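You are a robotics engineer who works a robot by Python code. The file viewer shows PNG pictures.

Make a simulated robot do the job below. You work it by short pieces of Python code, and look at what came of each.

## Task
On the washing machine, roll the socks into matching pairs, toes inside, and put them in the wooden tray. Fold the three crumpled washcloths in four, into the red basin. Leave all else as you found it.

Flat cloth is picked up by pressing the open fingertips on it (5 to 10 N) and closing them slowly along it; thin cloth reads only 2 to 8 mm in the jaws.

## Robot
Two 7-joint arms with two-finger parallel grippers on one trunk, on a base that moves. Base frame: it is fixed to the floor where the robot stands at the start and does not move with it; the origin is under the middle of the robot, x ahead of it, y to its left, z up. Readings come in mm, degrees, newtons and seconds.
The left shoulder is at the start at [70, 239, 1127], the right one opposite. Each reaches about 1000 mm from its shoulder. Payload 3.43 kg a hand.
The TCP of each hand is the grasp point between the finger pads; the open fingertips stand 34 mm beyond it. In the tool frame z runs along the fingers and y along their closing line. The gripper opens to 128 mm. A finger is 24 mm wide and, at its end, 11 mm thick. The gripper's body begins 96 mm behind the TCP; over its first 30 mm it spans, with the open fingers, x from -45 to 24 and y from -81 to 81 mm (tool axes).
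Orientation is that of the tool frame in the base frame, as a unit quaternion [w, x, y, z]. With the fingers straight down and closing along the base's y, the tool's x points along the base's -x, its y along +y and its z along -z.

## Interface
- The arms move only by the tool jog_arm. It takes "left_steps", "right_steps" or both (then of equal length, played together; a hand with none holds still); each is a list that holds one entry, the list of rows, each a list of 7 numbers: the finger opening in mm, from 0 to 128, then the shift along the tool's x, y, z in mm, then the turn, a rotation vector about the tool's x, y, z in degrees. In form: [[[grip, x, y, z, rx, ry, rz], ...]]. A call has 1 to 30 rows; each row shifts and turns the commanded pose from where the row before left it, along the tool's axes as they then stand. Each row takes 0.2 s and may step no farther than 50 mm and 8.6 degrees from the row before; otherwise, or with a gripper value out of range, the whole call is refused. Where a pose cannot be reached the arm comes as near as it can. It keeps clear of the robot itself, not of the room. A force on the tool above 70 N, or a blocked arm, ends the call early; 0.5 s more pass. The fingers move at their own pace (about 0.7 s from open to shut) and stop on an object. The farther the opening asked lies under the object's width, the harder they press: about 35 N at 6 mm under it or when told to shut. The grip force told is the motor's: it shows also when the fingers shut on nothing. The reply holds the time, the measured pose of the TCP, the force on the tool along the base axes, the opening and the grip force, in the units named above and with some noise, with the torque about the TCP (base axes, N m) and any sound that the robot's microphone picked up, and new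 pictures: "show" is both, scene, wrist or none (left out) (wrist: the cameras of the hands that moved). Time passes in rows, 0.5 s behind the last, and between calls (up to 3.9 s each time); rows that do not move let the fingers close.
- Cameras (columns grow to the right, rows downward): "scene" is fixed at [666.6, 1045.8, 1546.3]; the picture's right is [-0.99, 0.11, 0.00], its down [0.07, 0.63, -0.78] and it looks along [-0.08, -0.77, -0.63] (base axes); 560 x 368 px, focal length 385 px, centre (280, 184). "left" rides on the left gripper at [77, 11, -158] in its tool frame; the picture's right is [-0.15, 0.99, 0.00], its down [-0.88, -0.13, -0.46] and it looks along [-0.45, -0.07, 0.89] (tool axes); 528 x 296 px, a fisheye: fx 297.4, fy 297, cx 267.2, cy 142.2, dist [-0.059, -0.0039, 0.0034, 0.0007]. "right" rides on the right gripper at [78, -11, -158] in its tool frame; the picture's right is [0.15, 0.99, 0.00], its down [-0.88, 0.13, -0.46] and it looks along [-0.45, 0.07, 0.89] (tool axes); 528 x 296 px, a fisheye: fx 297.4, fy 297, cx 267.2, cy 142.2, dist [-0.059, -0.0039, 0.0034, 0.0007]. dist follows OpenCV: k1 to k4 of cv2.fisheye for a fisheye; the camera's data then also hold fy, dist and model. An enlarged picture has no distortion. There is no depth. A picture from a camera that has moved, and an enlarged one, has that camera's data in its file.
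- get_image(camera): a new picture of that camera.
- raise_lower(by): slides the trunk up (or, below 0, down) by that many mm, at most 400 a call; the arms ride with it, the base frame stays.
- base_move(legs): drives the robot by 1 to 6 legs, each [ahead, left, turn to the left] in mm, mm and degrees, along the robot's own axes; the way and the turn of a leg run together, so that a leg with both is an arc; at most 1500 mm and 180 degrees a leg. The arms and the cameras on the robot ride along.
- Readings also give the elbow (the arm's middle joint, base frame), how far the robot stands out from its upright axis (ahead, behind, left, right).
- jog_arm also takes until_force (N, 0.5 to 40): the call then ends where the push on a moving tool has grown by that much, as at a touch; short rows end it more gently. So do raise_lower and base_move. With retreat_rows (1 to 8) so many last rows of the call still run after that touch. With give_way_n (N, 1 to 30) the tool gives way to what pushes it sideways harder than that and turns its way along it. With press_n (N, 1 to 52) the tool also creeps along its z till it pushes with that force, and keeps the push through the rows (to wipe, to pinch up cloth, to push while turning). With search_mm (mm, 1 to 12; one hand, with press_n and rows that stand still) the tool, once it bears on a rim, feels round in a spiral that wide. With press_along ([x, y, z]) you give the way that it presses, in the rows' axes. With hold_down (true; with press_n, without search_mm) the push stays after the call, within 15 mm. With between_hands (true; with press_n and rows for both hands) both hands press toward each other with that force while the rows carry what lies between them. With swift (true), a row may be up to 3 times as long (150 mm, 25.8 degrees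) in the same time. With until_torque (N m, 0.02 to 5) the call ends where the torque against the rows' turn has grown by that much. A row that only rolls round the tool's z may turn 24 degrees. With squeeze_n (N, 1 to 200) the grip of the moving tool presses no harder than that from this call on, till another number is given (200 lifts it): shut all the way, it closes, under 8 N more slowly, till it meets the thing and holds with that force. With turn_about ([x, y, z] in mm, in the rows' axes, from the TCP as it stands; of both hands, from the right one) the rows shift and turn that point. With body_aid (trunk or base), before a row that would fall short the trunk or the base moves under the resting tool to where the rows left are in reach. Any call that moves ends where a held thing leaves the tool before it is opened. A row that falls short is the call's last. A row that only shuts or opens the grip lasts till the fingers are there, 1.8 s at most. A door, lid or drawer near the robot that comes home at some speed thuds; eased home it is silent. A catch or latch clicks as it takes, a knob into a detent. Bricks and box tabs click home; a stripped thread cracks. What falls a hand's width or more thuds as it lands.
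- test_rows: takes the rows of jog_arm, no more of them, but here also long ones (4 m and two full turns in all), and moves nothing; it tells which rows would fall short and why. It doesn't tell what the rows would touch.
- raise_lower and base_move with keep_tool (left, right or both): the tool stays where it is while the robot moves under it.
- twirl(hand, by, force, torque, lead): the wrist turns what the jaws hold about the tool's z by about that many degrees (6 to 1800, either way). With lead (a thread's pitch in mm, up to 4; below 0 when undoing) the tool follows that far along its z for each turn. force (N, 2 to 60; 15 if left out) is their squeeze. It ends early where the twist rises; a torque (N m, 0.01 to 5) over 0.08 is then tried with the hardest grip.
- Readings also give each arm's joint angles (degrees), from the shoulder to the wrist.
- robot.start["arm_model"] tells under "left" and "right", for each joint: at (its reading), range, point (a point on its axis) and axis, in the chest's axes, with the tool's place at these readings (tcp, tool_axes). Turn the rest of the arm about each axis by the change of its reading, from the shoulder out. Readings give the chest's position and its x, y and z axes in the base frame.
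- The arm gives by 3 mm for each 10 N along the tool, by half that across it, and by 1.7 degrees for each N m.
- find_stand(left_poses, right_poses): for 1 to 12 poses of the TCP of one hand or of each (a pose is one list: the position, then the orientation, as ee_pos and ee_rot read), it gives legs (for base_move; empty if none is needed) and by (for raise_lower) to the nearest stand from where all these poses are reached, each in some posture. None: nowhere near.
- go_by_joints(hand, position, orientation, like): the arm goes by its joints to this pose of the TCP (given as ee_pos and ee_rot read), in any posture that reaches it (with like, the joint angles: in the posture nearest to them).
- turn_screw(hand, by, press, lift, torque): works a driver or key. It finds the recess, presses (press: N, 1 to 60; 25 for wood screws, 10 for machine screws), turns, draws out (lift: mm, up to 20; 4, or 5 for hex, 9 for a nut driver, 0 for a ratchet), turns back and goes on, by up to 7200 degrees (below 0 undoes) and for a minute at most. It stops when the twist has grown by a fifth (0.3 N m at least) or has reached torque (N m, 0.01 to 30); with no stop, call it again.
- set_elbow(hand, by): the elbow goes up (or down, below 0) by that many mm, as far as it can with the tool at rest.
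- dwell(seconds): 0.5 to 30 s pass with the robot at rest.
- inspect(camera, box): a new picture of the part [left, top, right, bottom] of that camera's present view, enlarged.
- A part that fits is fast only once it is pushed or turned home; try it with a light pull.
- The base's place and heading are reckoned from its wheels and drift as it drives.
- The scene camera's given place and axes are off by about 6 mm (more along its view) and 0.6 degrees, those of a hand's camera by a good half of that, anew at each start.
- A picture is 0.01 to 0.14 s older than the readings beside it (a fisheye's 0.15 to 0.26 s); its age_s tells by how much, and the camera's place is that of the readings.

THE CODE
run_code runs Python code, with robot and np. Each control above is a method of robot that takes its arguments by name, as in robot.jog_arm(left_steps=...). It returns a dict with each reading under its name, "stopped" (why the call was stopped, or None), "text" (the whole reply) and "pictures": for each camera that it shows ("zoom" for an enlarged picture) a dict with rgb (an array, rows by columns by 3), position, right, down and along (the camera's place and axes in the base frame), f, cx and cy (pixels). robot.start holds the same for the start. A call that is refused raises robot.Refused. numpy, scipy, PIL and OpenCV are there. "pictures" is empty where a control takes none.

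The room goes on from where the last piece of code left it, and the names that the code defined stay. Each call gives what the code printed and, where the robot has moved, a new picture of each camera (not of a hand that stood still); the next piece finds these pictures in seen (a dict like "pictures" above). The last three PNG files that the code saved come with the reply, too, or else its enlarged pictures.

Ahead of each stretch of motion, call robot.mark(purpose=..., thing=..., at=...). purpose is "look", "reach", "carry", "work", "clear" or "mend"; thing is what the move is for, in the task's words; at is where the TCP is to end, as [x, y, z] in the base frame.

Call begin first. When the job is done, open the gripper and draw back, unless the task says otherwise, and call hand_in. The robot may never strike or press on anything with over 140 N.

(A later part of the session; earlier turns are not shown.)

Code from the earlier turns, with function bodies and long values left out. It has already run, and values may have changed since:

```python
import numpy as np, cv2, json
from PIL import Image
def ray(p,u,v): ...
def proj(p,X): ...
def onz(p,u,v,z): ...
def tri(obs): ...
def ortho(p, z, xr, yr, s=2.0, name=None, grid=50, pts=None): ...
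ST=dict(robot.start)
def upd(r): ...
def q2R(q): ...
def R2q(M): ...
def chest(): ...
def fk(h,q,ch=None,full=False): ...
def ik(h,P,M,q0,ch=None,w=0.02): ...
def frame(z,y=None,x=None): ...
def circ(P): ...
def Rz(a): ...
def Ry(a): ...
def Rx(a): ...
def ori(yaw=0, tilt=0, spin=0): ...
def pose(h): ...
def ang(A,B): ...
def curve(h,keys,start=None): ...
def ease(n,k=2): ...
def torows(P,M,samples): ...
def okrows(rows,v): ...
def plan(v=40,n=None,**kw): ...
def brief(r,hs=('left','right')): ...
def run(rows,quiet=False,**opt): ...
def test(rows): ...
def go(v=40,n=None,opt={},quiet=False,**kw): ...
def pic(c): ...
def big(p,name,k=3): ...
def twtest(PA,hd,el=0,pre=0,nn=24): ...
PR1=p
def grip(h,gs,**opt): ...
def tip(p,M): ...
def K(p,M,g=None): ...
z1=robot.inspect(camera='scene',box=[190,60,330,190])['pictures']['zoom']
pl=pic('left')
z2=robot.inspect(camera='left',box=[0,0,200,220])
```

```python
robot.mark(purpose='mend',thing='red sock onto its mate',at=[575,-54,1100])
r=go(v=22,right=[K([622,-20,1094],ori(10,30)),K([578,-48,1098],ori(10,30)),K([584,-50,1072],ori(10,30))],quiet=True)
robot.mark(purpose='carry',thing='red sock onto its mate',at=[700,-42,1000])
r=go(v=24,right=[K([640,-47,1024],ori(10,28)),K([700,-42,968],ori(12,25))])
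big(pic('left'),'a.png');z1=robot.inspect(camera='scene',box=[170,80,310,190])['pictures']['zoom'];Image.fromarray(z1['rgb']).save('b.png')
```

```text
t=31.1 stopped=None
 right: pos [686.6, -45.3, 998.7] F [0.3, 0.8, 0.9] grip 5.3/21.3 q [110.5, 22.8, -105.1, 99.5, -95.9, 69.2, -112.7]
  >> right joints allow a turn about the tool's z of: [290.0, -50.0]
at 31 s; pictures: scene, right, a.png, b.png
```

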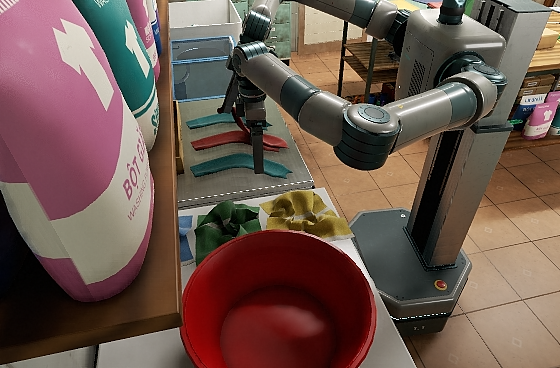

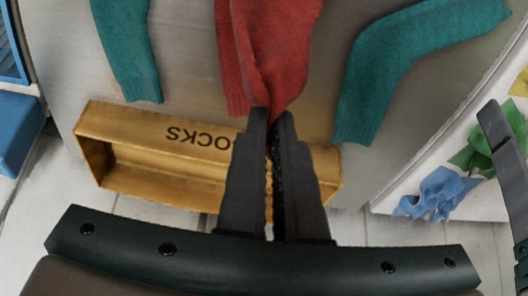

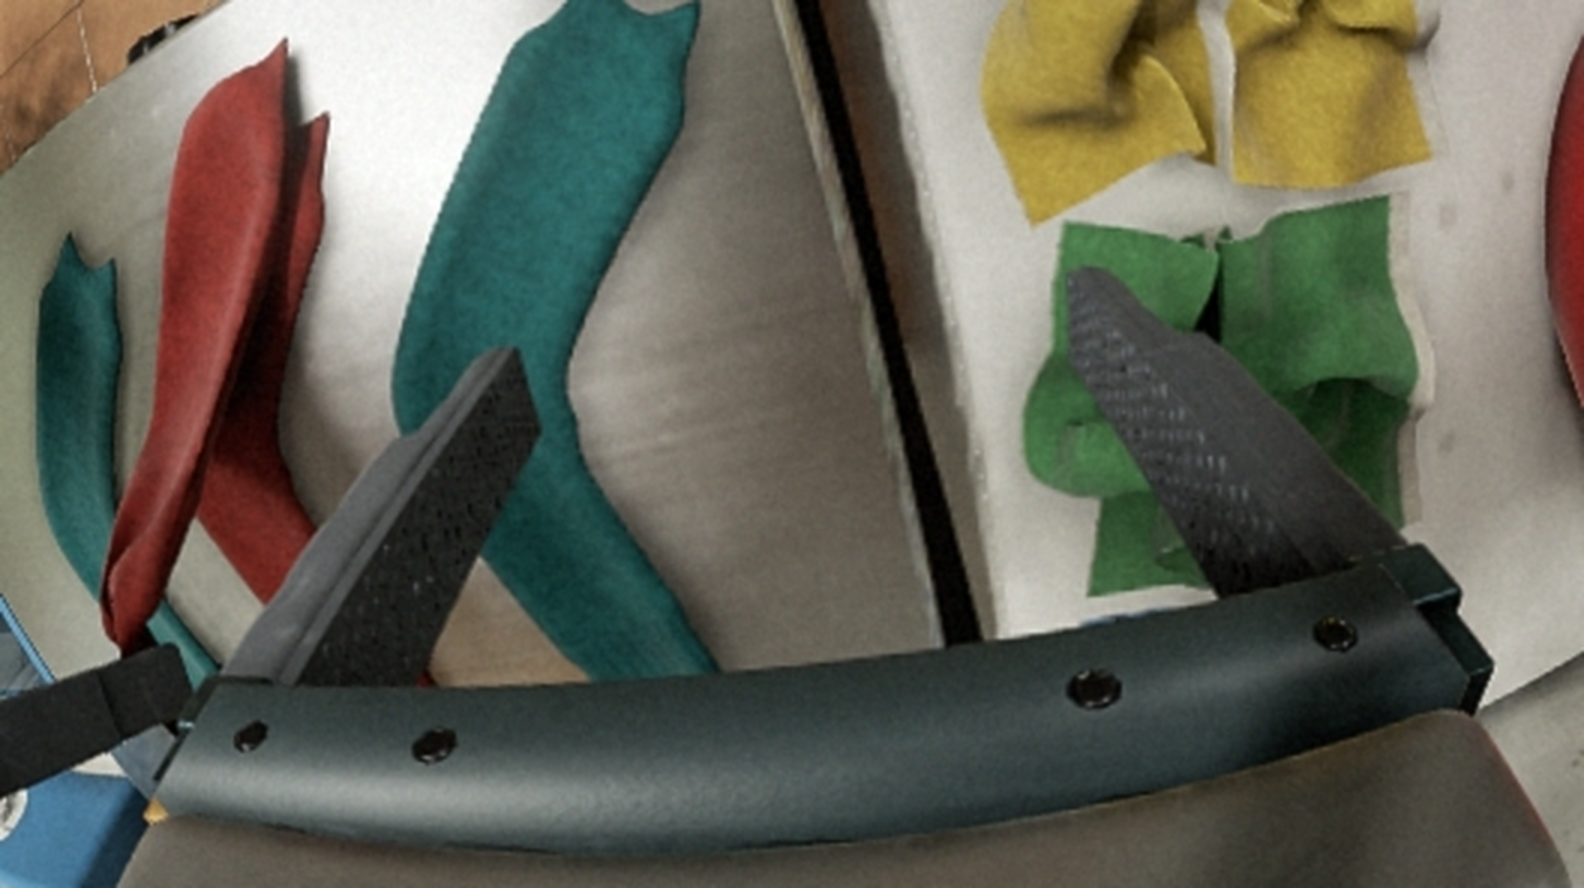

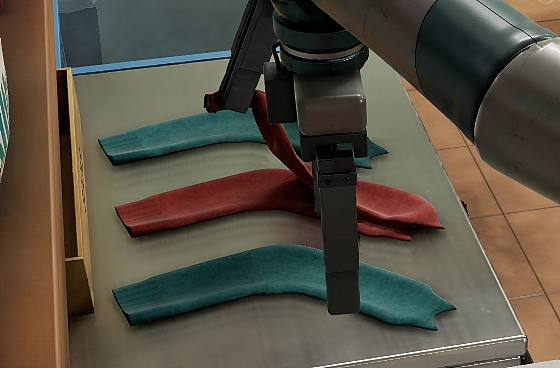

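```python
robot.mark(purpose='carry',thing='red sock onto its mate',at=[788,-28,900])
r=go(v=22,right=[K([762,-33,912],ori(15,22)),K([800,-24,868],ori(16,20))])
big(pic('left'),'a.png');z1=robot.inspect(camera='scene',box=[170,80,310,190])['pictures']['zoom'];Image.fromarray(z1['rgb']).save('b.png');big(pic('right'),'c.png')
```

```text
t=33.3 stopped=None
 right: pos [788.6, -26.9, 899.8] F [-0.8, -0.3, 0.9] grip 5.3/21.4 q [98.0, 13.2, -105.2, 70.9, -92.0, 64.8, -136.4]
  >> right joints allow a turn about the tool's z of: [310.0, -30.0]
at 33 s; pictures: scene, right, a.png, b.png, c.png
```

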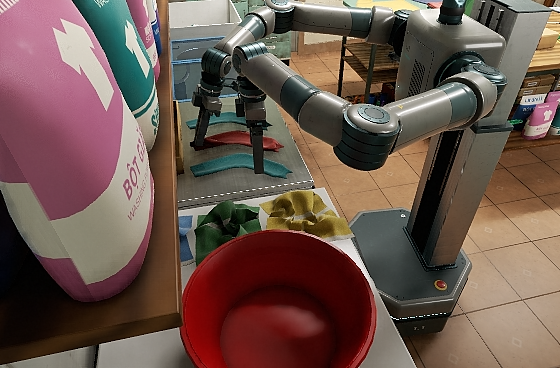

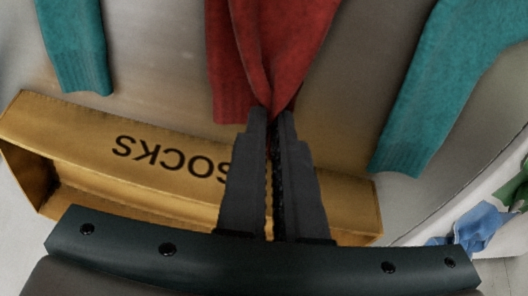

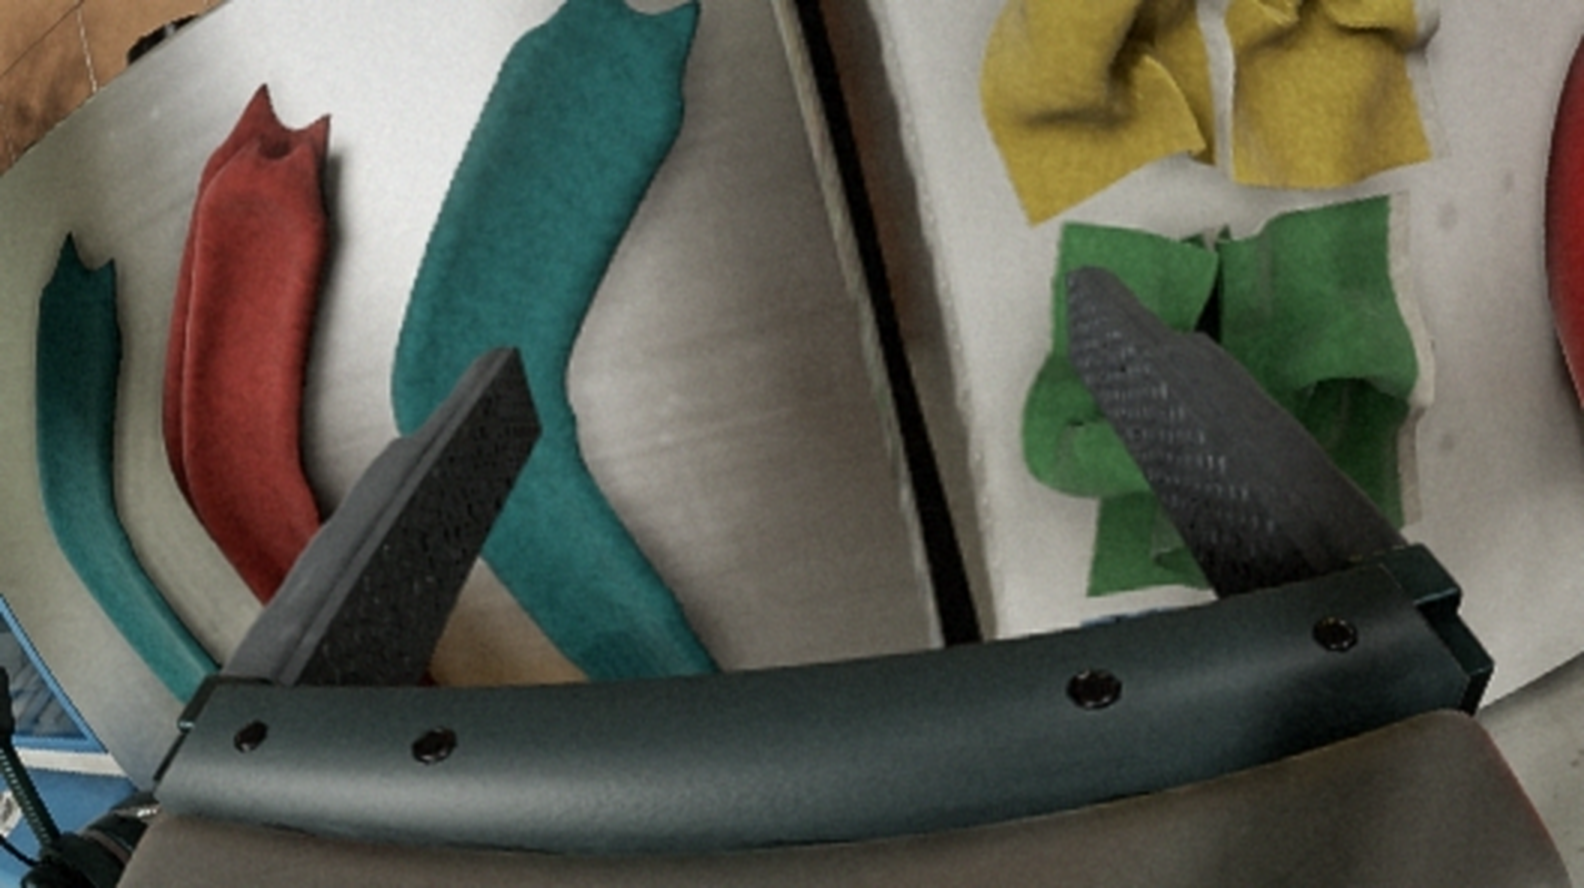

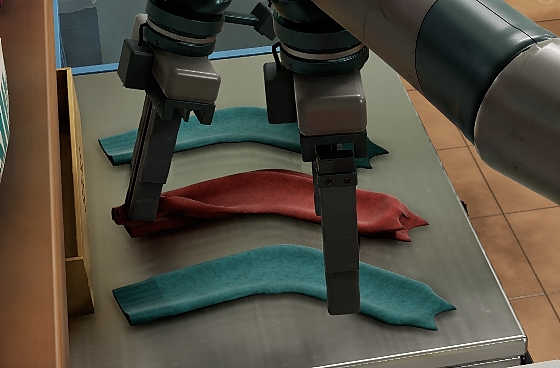

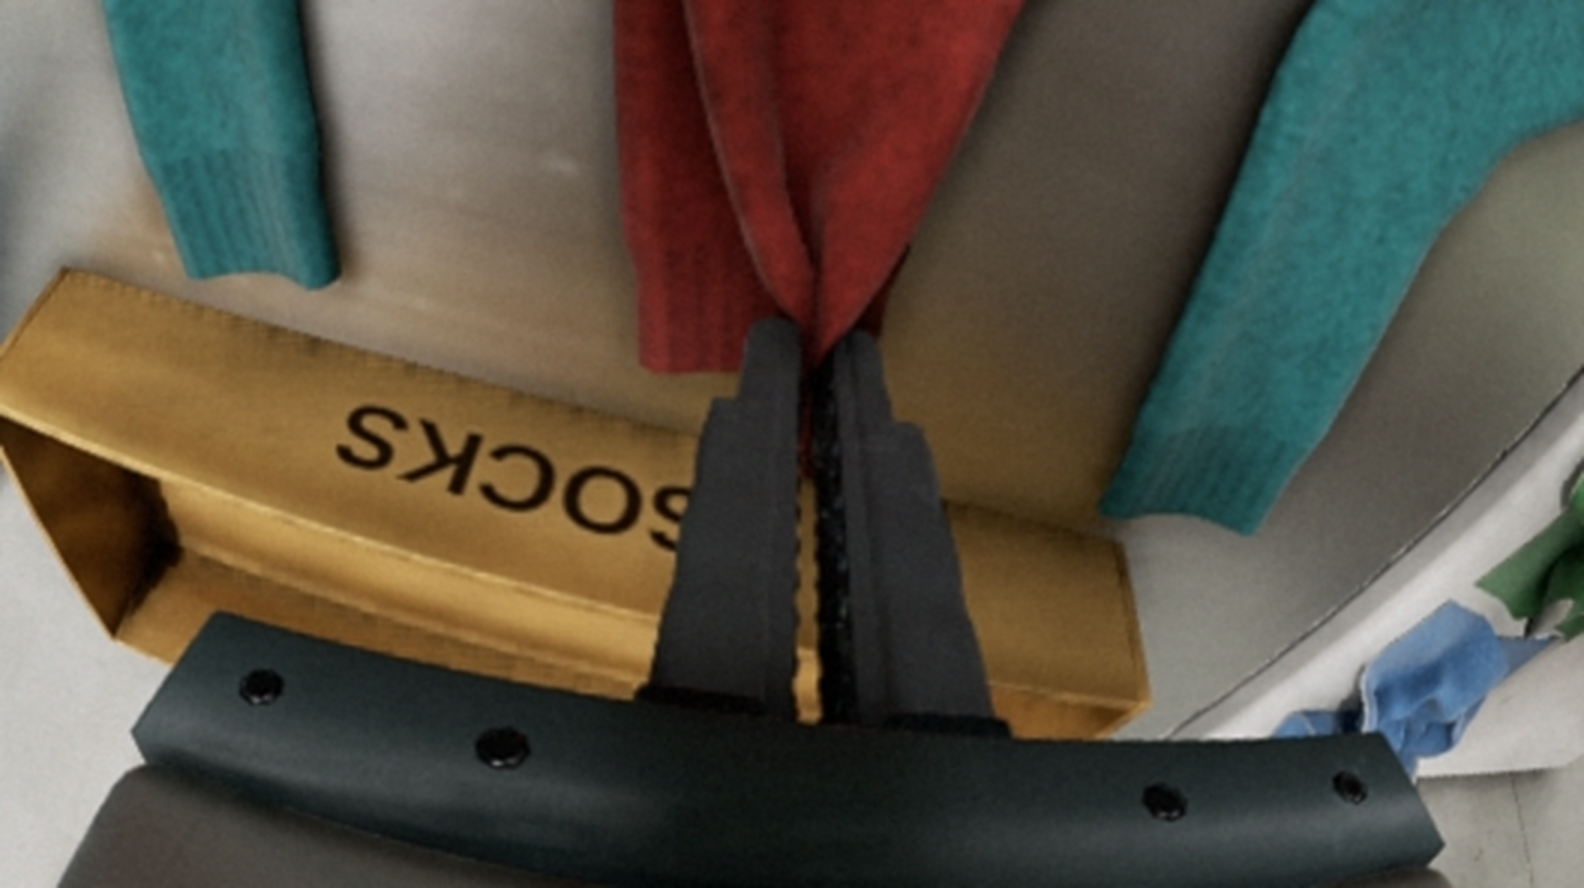

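```python
robot.mark(purpose='carry',thing='red sock onto its mate',at=[780,-40,897])
r=go(v=10,right=[K([791,-37,865],ori(16,20))],quiet=True)
robot.mark(purpose='reach',thing='both red cuffs',at=[779,-38,887])
r=grip('right',[88],quiet=True)
big(pic('right'),'a.png')
r=go(v=5,right=[([778,-38,887],ori(16,20),88)],opt=dict(until_force=5))
big(pic('right'),'b.png');z1=robot.inspect(camera='scene',box=[170,80,310,190])['pictures']['zoom'];Image.fromarray(z1['rgb']).save('c.png')
```

```text
t=36.2 stopped=None
 right: pos [777.6, -38.4, 887.3] F [-0.6, 0.7, 0.9] grip 88.1/0.0 q [98.1, 15.2, -107.1, 74.9, -93.3, 63.1, -133.9]
  >> right joints allow a turn about the tool's z of: [310.0, -30.0]
at 36 s; pictures: scene, right, a.png, b.png, c.png
```

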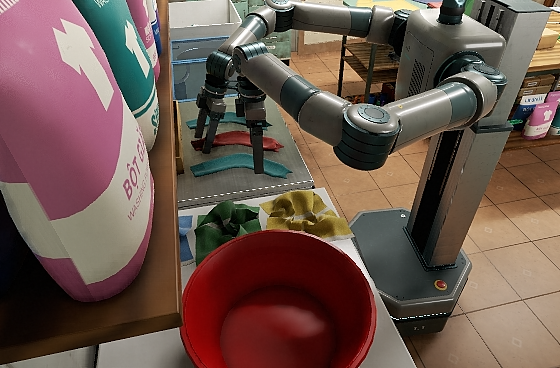

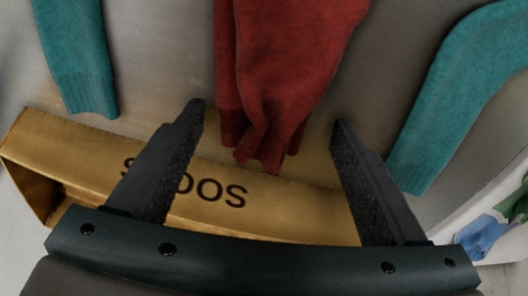

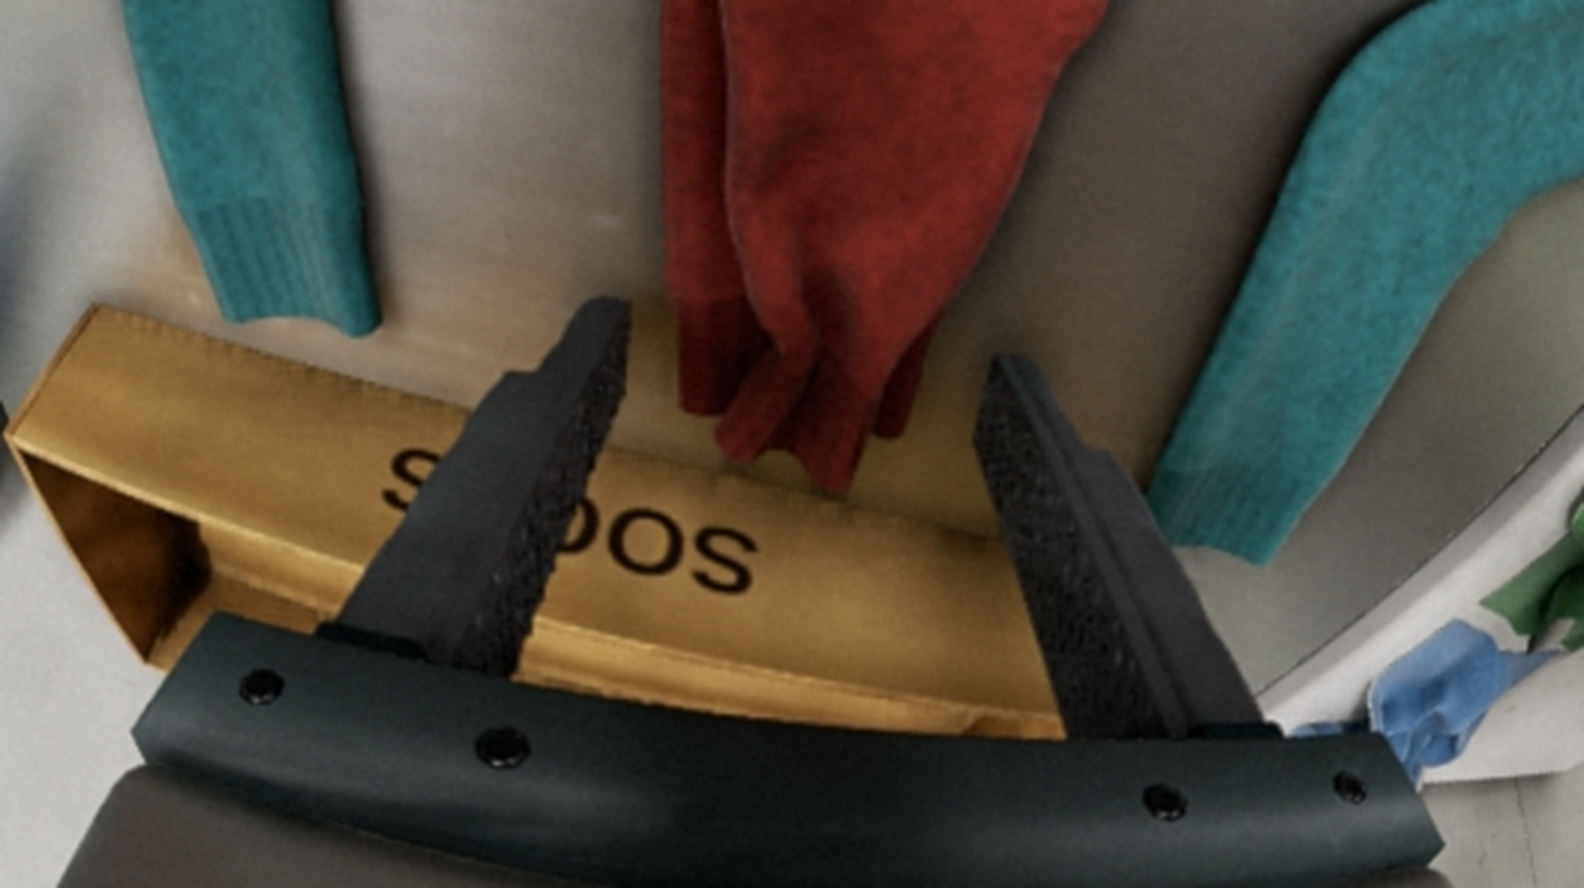

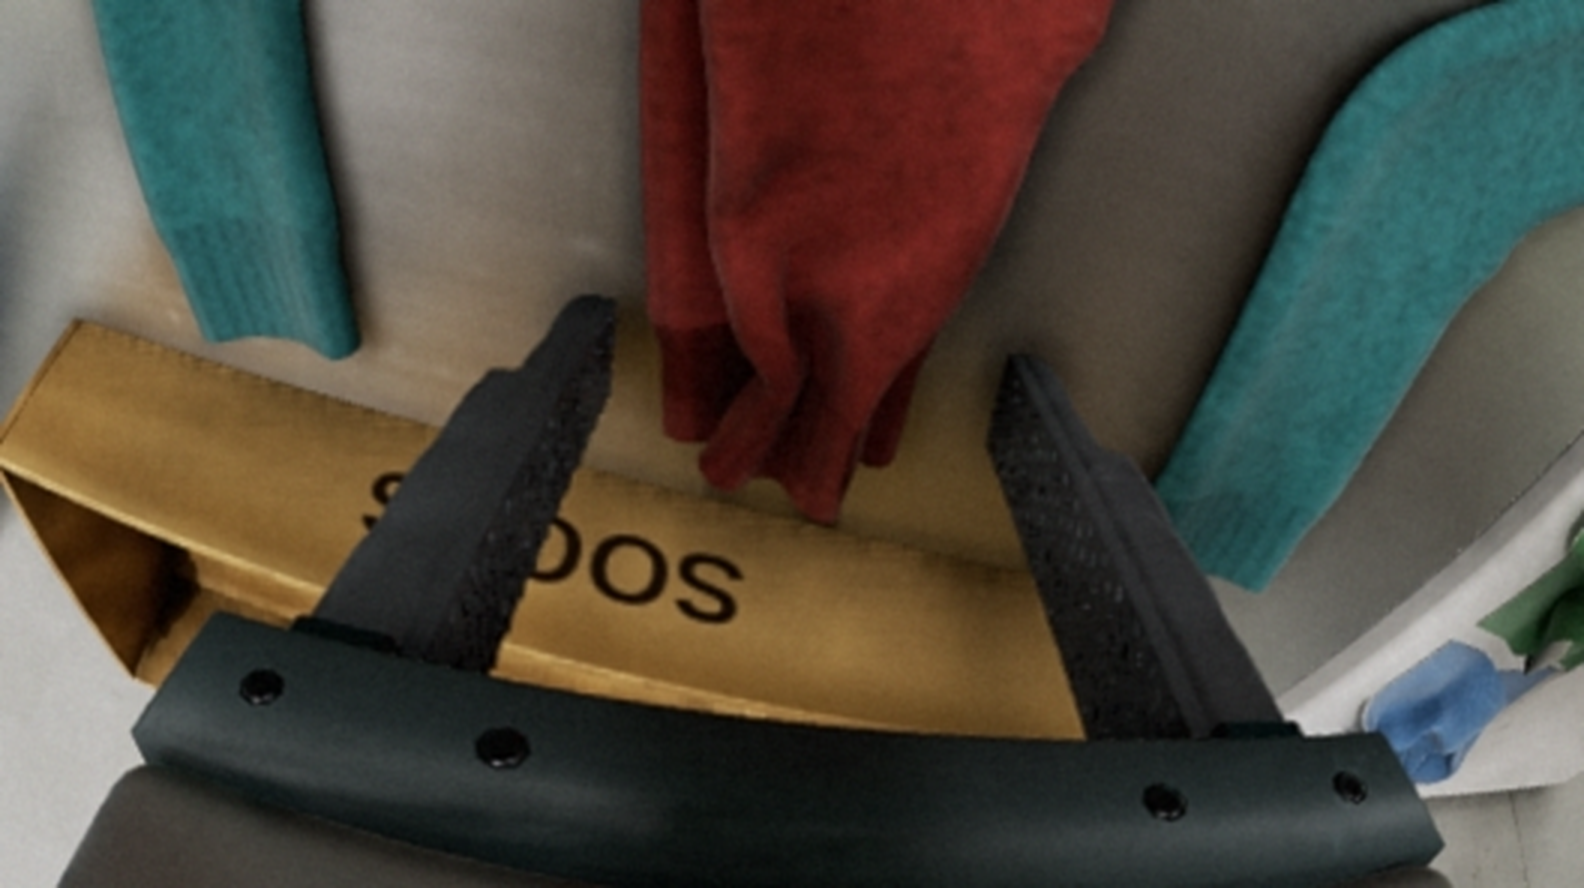

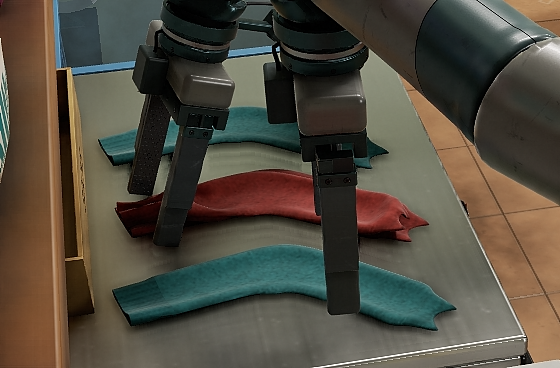

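```python
r=run({'right':[[60,0,0,0.5,0,0,0],[35,0,0,0.3,0,0,0],[12,0,0,0,0,0,0],[0,0,0,0,0,0,0]]},squeeze_n=25)
big(pic('right'),'a.png')
def AO(hd,el,roll=0):
    zA=np.array([np.cos(np.radians(hd))*np.cos(np.radians(el)),np.sin(np.radians(hd))*np.cos(np.radians(el)),np.sin(np.radians(el))])
    return frame(zA,x=[0,0,-1])@Rz(-roll)
for el in (-30,-15,0,10):
  for hd in (-60,-72):
    for q0 in ([80,40,-90,115,-110,35,-150],):
        q,e=ik('left',np.array([560,-40,1040.]),AO(hd,el),q0);print(hd,el,q,e,fk('left',q,full=True)[2][3].round())
rows=plan(v=34,right=[([745,-48,945],ori(16,22)),([650,-90,1120],ori(17,32)),K([610,-120,1250],ori(18,40))],left=[([590,170,1040],AO(-72,-60)@Rz(40),110),([535,60,1095],AO(-72,-28),70)])
print(len(rows['left']));test(rows)
```

```text
t=39.9 stopped=None
 right: pos [778.0, -38.6, 886.6] F [-0.5, 1.2, 1.3] grip 6.6/22.9 q [98.0, 15.3, -107.1, 74.9, -93.4, 62.9, -134.0]
  >> right joints allow a turn about the tool's z of: [310.0, -30.0]
-60 -30 [  87.3   36.7  -81.   128.1 -124.6   47.9 -135.8] 0.0 [ 434.  471. 1114.]
-72 -30 [  90.7   38.8  -85.5  121.9 -103.9   35.7 -160.4] 0.0 [ 425.  484. 1133.]
-60 -15 [  70.    38.3  -70.2  131.1 -142.1   41.9 -135.5] 0.0 [ 408.  482. 1015.]
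-72 -15 [  79.8   41.9  -81.4  124.1 -119.2   22.7 -155.4] 0.0 [ 407.  503. 1071.]
-60 0 [  50.3   35.2  -56.7  130.5 -152.9   32.5 -142.8] 0.0 [364. 465. 906.]
-72 0 [  63.1   41.2  -70.5  123.2 -129.1   12.6 -157.7] 0.0 [381. 500. 981.]
-60 10 [  38.7   30.4  -48.3  128.1 -153.3   23.6 -153.1] 0.0 [326. 436. 842.]
-72 10 [  54.2   39.1  -65.3  121.1 -129.     3.9 -164.8] 0.0 [364. 488. 932.]
25
left hand would fall short: row 10, 11, 12, 13, 14, 15, 16, 17 (row 10: joint 7 at its end (1 is at the shoulder); short by 3.0 mm and 5.0 degrees; another posture of the arm reaches the last pose; with body_aid the robot looks for a place from which the rows are in reach)
at 40 s; pictures: scene, right, a.png
```

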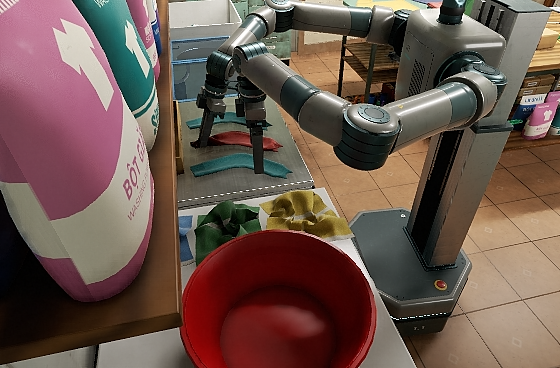

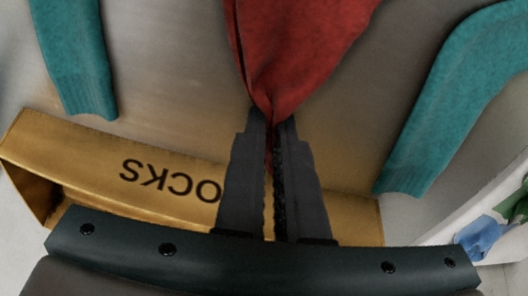

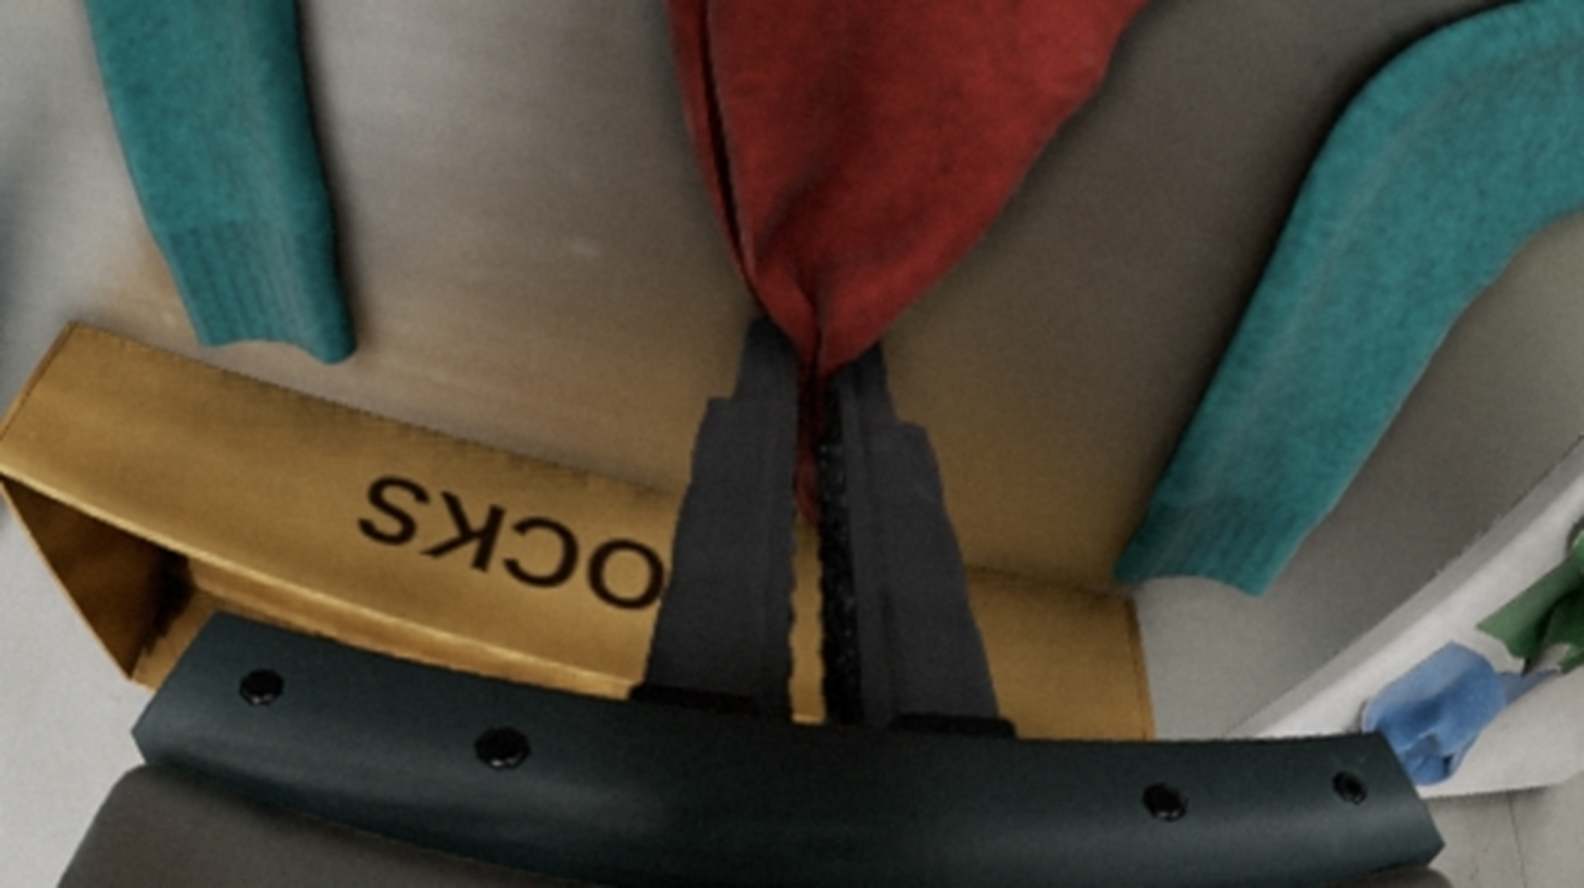

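```python
rows=plan(v=34,right=[([745,-48,945],ori(16,22)),([650,-90,1120],ori(17,32)),K([610,-120,1250],ori(18,40))],left=[([535,60,1095],AO(-70,-28),70)])
print(len(rows['left']));t=test(rows)
if 'every row' in t['text']:
    robot.mark(purpose='carry',thing='red socks, lifted to be rolled',at=[589,-127,1276])
    r=run(rows);print(ST['left_elbow'],ST['right_elbow'])
    big(pic('left'),'a.png');z1=robot.inspect(camera='scene',box=[170,0,350,180])['pictures']['zoom'];Image.fromarray(z1['rgb']).save('b.png')
```

```text
14
every row is in reach
t=44.3 stopped=None
 right: pos [590.0, -124.3, 1276.6] F [-0.5, 1.0, 0.7] grip 6.6/23.6 q [133.9, 38.0, -92.8, 108.9, -82.0, 78.6, -123.5]
 left: pos [534.1, 58.6, 1095.3] F [0.1, -7.0, -1.5] grip 69.0/0.1 q [82.2, 51.9, -65.0, 129.1, -91.1, 46.2, -170.2]
  >> left joints allow a turn about the tool's z of: [0.0, -340.0] | right joints allow a turn about the tool's z of: [300.0, -40.0]
[357.0, 558.0, 1102.0] [329.0, -477.0, 1374.0]
at 44 s; pictures: scene, right, left, a.png, b.png
```

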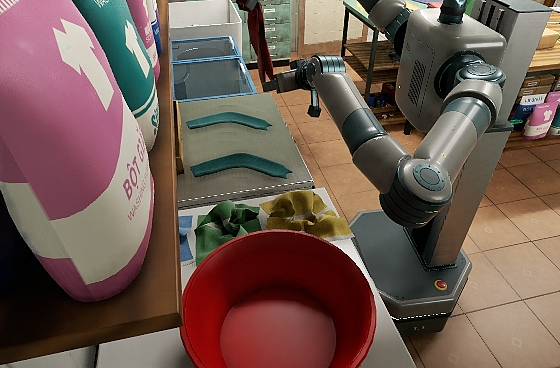

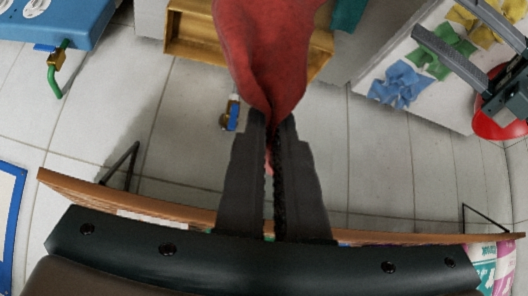

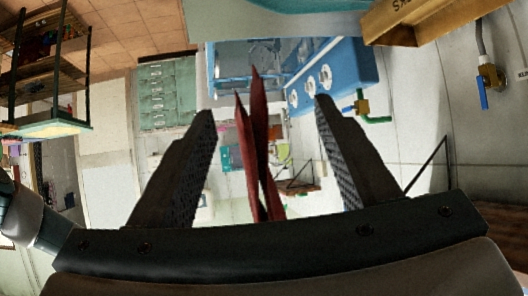

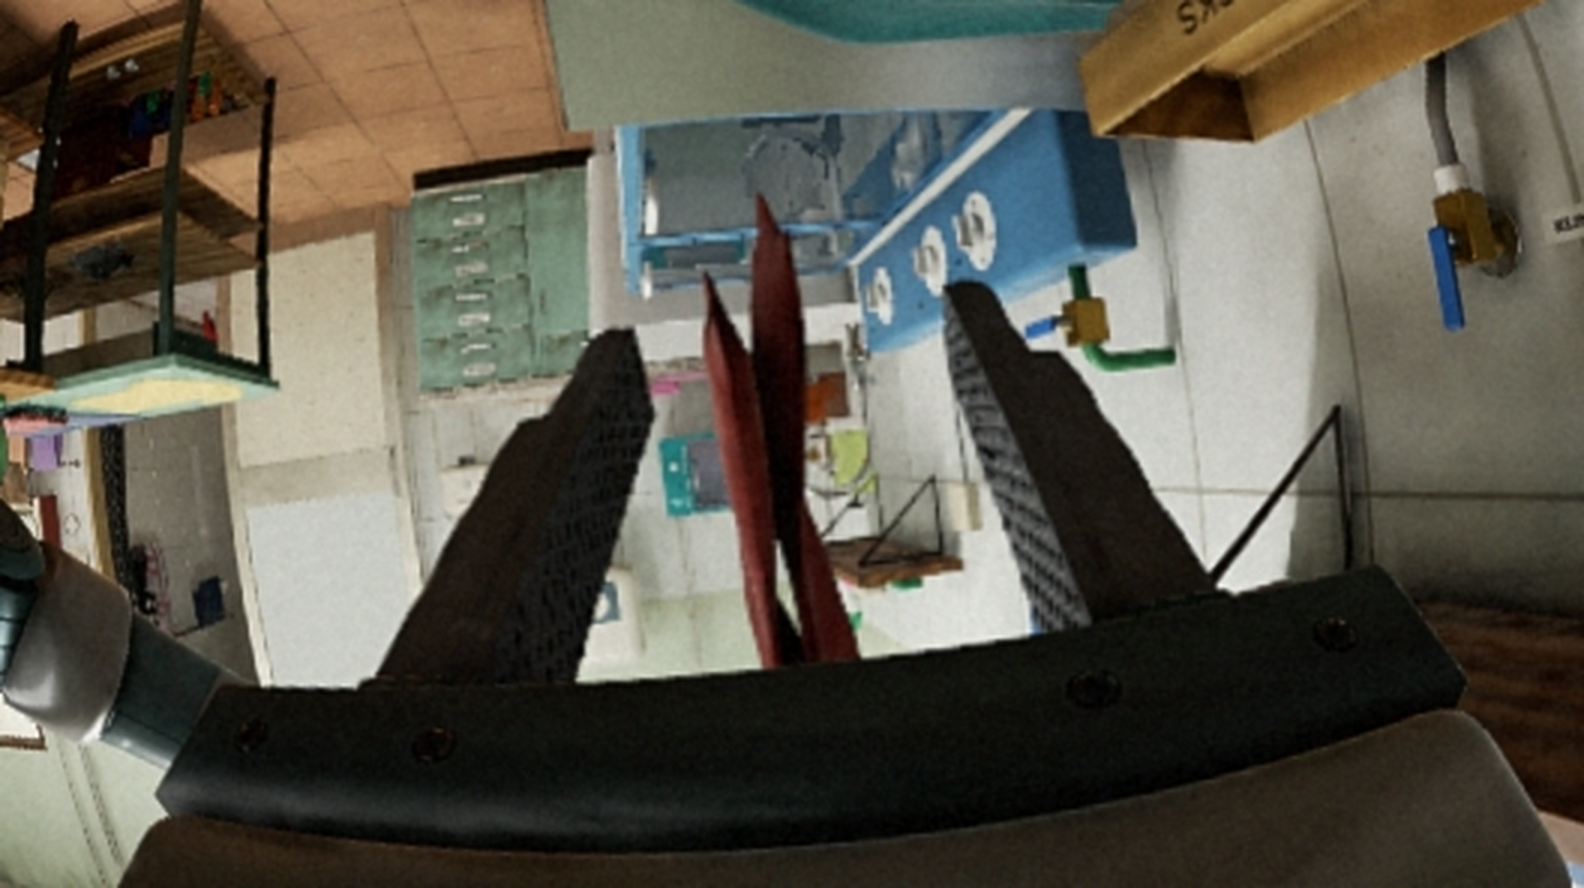

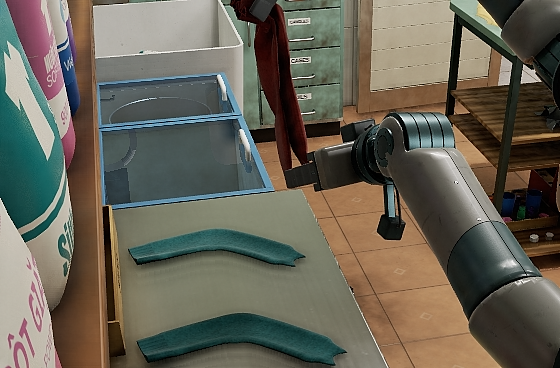

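```python
z1=robot.inspect(camera='scene',box=[220,5,320,105])['pictures']['zoom']
z2=robot.inspect(camera='left',box=[180,50,340,230])['pictures']['zoom']
pl=pic('left');print(pl['position'],pl['along'])
```

```text
[ 484.1  227.7 1100.3] [ 0.2807 -0.9596 -0.0212]
at 44 s; pictures: 094_zoom.png, 095_zoom.png
```

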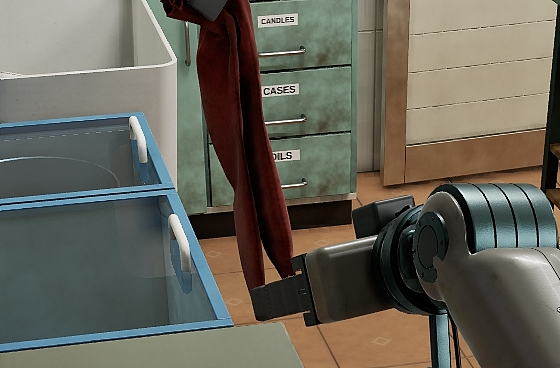

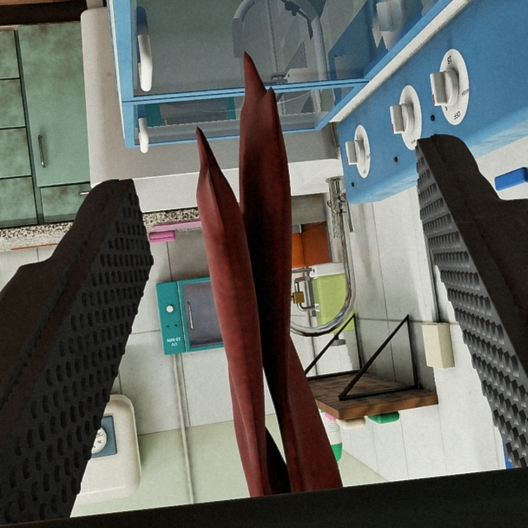

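```python
Pb,Mb=pose('right');tb=Pb+34*Mb[:,2];print(tb)
for nm,(u,v) in dict(far_low=(247,52),far_up=(271,89),near_low=(198,127)).items():
    o,d=ray(z2,u,v)
    for y in (20,-10,-40,-70,-100):
        X=o+d*(y-o[1])/d[1];print(nm,X.round(),round(np.linalg.norm(X-tb)),proj(z1,X).round())
Pa,Ma=pose('left');print('A tips',[proj(z1,Pa+34*Ma[:,2]+s*40*Ma[:,1]).round() for s in(1,-1)], 'B tip',proj(z1,tb))
r=upd(robot.dwell(seconds=0.5));brief(r)
```

```text
[ 610.6550406  -117.71404441 1250.40850354]
far_low [ 542.   20. 1036.] 264 [333. 336.]
far_low [ 550.  -10. 1027.] 255 [318. 330.]
far_low [ 559.  -40. 1018.] 251 [304. 325.]
far_low [ 567.  -70. 1008.] 251 [291. 320.]
far_low [ 575. -100.  999.] 254 [278. 315.]
far_up [ 547.   20. 1047.] 254 [326. 324.]
far_up [ 556.  -10. 1039.] 244 [311. 317.]
far_up [ 566.  -40. 1031.] 237 [296. 310.]
far_up [ 575.  -70. 1023.] 235 [282. 304.]
far_up [ 584. -100. 1015.] 237 [268. 298.]
near_low [ 526.   20. 1055.] 253 [353. 312.]
near_low [ 532.  -10. 1049.] 242 [341. 304.]
near_low [ 538.  -40. 1042.] 234 [329. 296.]
near_low [ 544.  -70. 1036.] 229 [318. 288.]
near_low [ 550. -100. 1029.] 230 [307. 281.]
A tips [array([285., 300.]), array([378., 281.])] B tip [225.06193876   2.96326224]
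t=45.0 stopped=None
 left: pos [534.1, 58.6, 1095.3] F [0.0, -6.8, -1.4] grip 69.0/0.1 q [82.2, 51.9, -65.0, 129.1, -91.1, 46.2, -170.2]
 right: pos [590.1, -124.3, 1276.5] F [-1.1, 1.1, 0.7] grip 6.6/23.1 q [133.9, 38.0, -92.8, 108.9, -82.0, 78.6, -123.5]
at 45 s; pictures: scene
```

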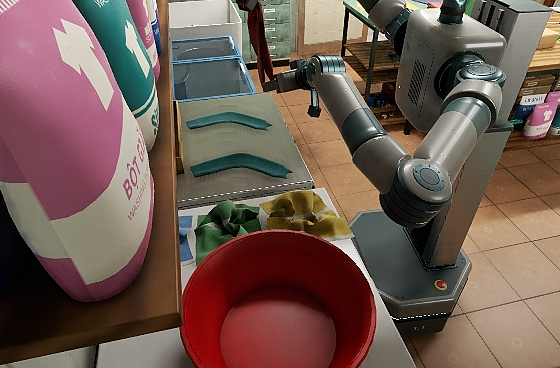

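```python
zA1=z2
robot.mark(purpose='reach',thing='red toes',at=[545,-30,1078])
r=go(v=28,left=[([545,-30,1078],AO(-70,-26),70)]);print(ST['left_elbow'])
z1=robot.inspect(camera='scene',box=[220,5,320,105])['pictures']['zoom']
z2=robot.inspect(camera='left',box=[170,10,350,230])['pictures']['zoom']
```

```text
t=46.3 stopped=None
 left: pos [544.5, -29.8, 1078.8] F [0.1, -7.1, -1.1] grip 69.0/0.1 q [80.3, 39.3, -67.4, 127.0, -107.2, 46.5, -157.7]
  >> left joints allow a turn about the tool's z of: [80.0, -360.0]
[418.0, 487.0, 1081.0]
at 46 s; pictures: scene, left, 100_zoom.png, 101_zoom.png
```

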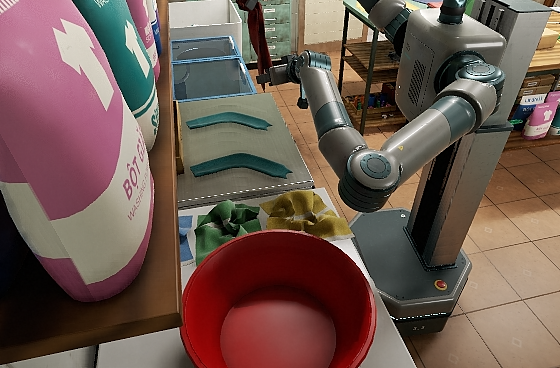

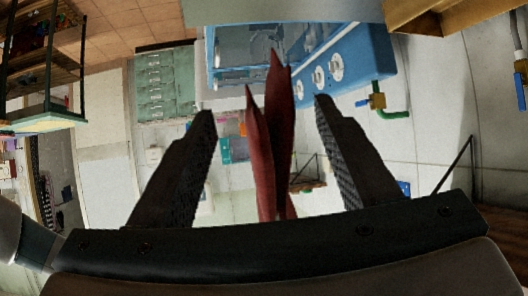

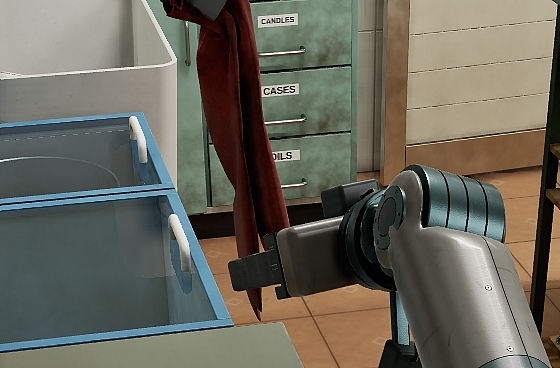

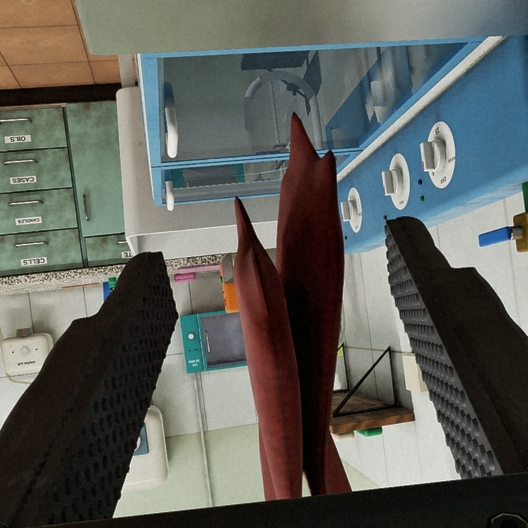

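```python
print('far_low',tri([(zA1,247,52),(z2,295,112)]))
print('far_up',tri([(zA1,271,89),(z2,330,150)]))
print('near_low',tri([(zA1,198,127),(z2,237,196)]))
print('near_up',tri([(zA1,207,168),(z2,252,248)]))
print('far_low w scene',tri([(z1,259+21,321-8),(z2,295,112)]), z1['f'])
```

```text
far_low (array([ 558.1,  -37.3, 1018.9]), [0.5, 0.5])
far_up (array([ 556.9,  -11.3, 1038.2]), [0.2, 0.2])
near_low (array([ 539.2,  -44.4, 1041.4]), [0.1, 0.1])
near_up (array([ 535.2,  -19.3, 1059.9]), [0.1, 0.1])
far_low w scene (array([ 575.4,  -87.6, 1004.6]), [1.8, 1.8]) 1416.6
at 46 s; pictures: none, as the robot has not moved
```

```python
robot.mark(purpose='reach',thing='red toes',at=[553,-59,1062])
r=go(v=14,left=[([553,-59,1062],AO(-73,-32),62)],quiet=True)
big(pic('left'),'a.png',2)
r=run({'left':[[35,0,0,0.1,0,0,0],[12,0,0,0.1,0,0,0],[0,0,0,0,0,0,0]]},squeeze_n=20);print(ST['left_elbow'])
big(pic('left'),'b.png',2)
z1=robot.inspect(camera='scene',box=[220,5,320,105])['pictures']['zoom'];Image.fromarray(z1['rgb']).save('c.png')
```

```text
t=50.2 stopped=None
 left: pos [553.6, -59.5, 1061.9] F [-0.3, -6.4, -1.1] grip 3.6/23.3 q [83.6, 34.0, -71.3, 121.3, -102.0, 49.4, -162.7]
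  >> left joints allow a turn about the tool's z of: [10.0, -360.0]
[441.0, 454.0, 1097.0]
at 50 s; pictures: scene, left, a.png, b.png, c.png
```

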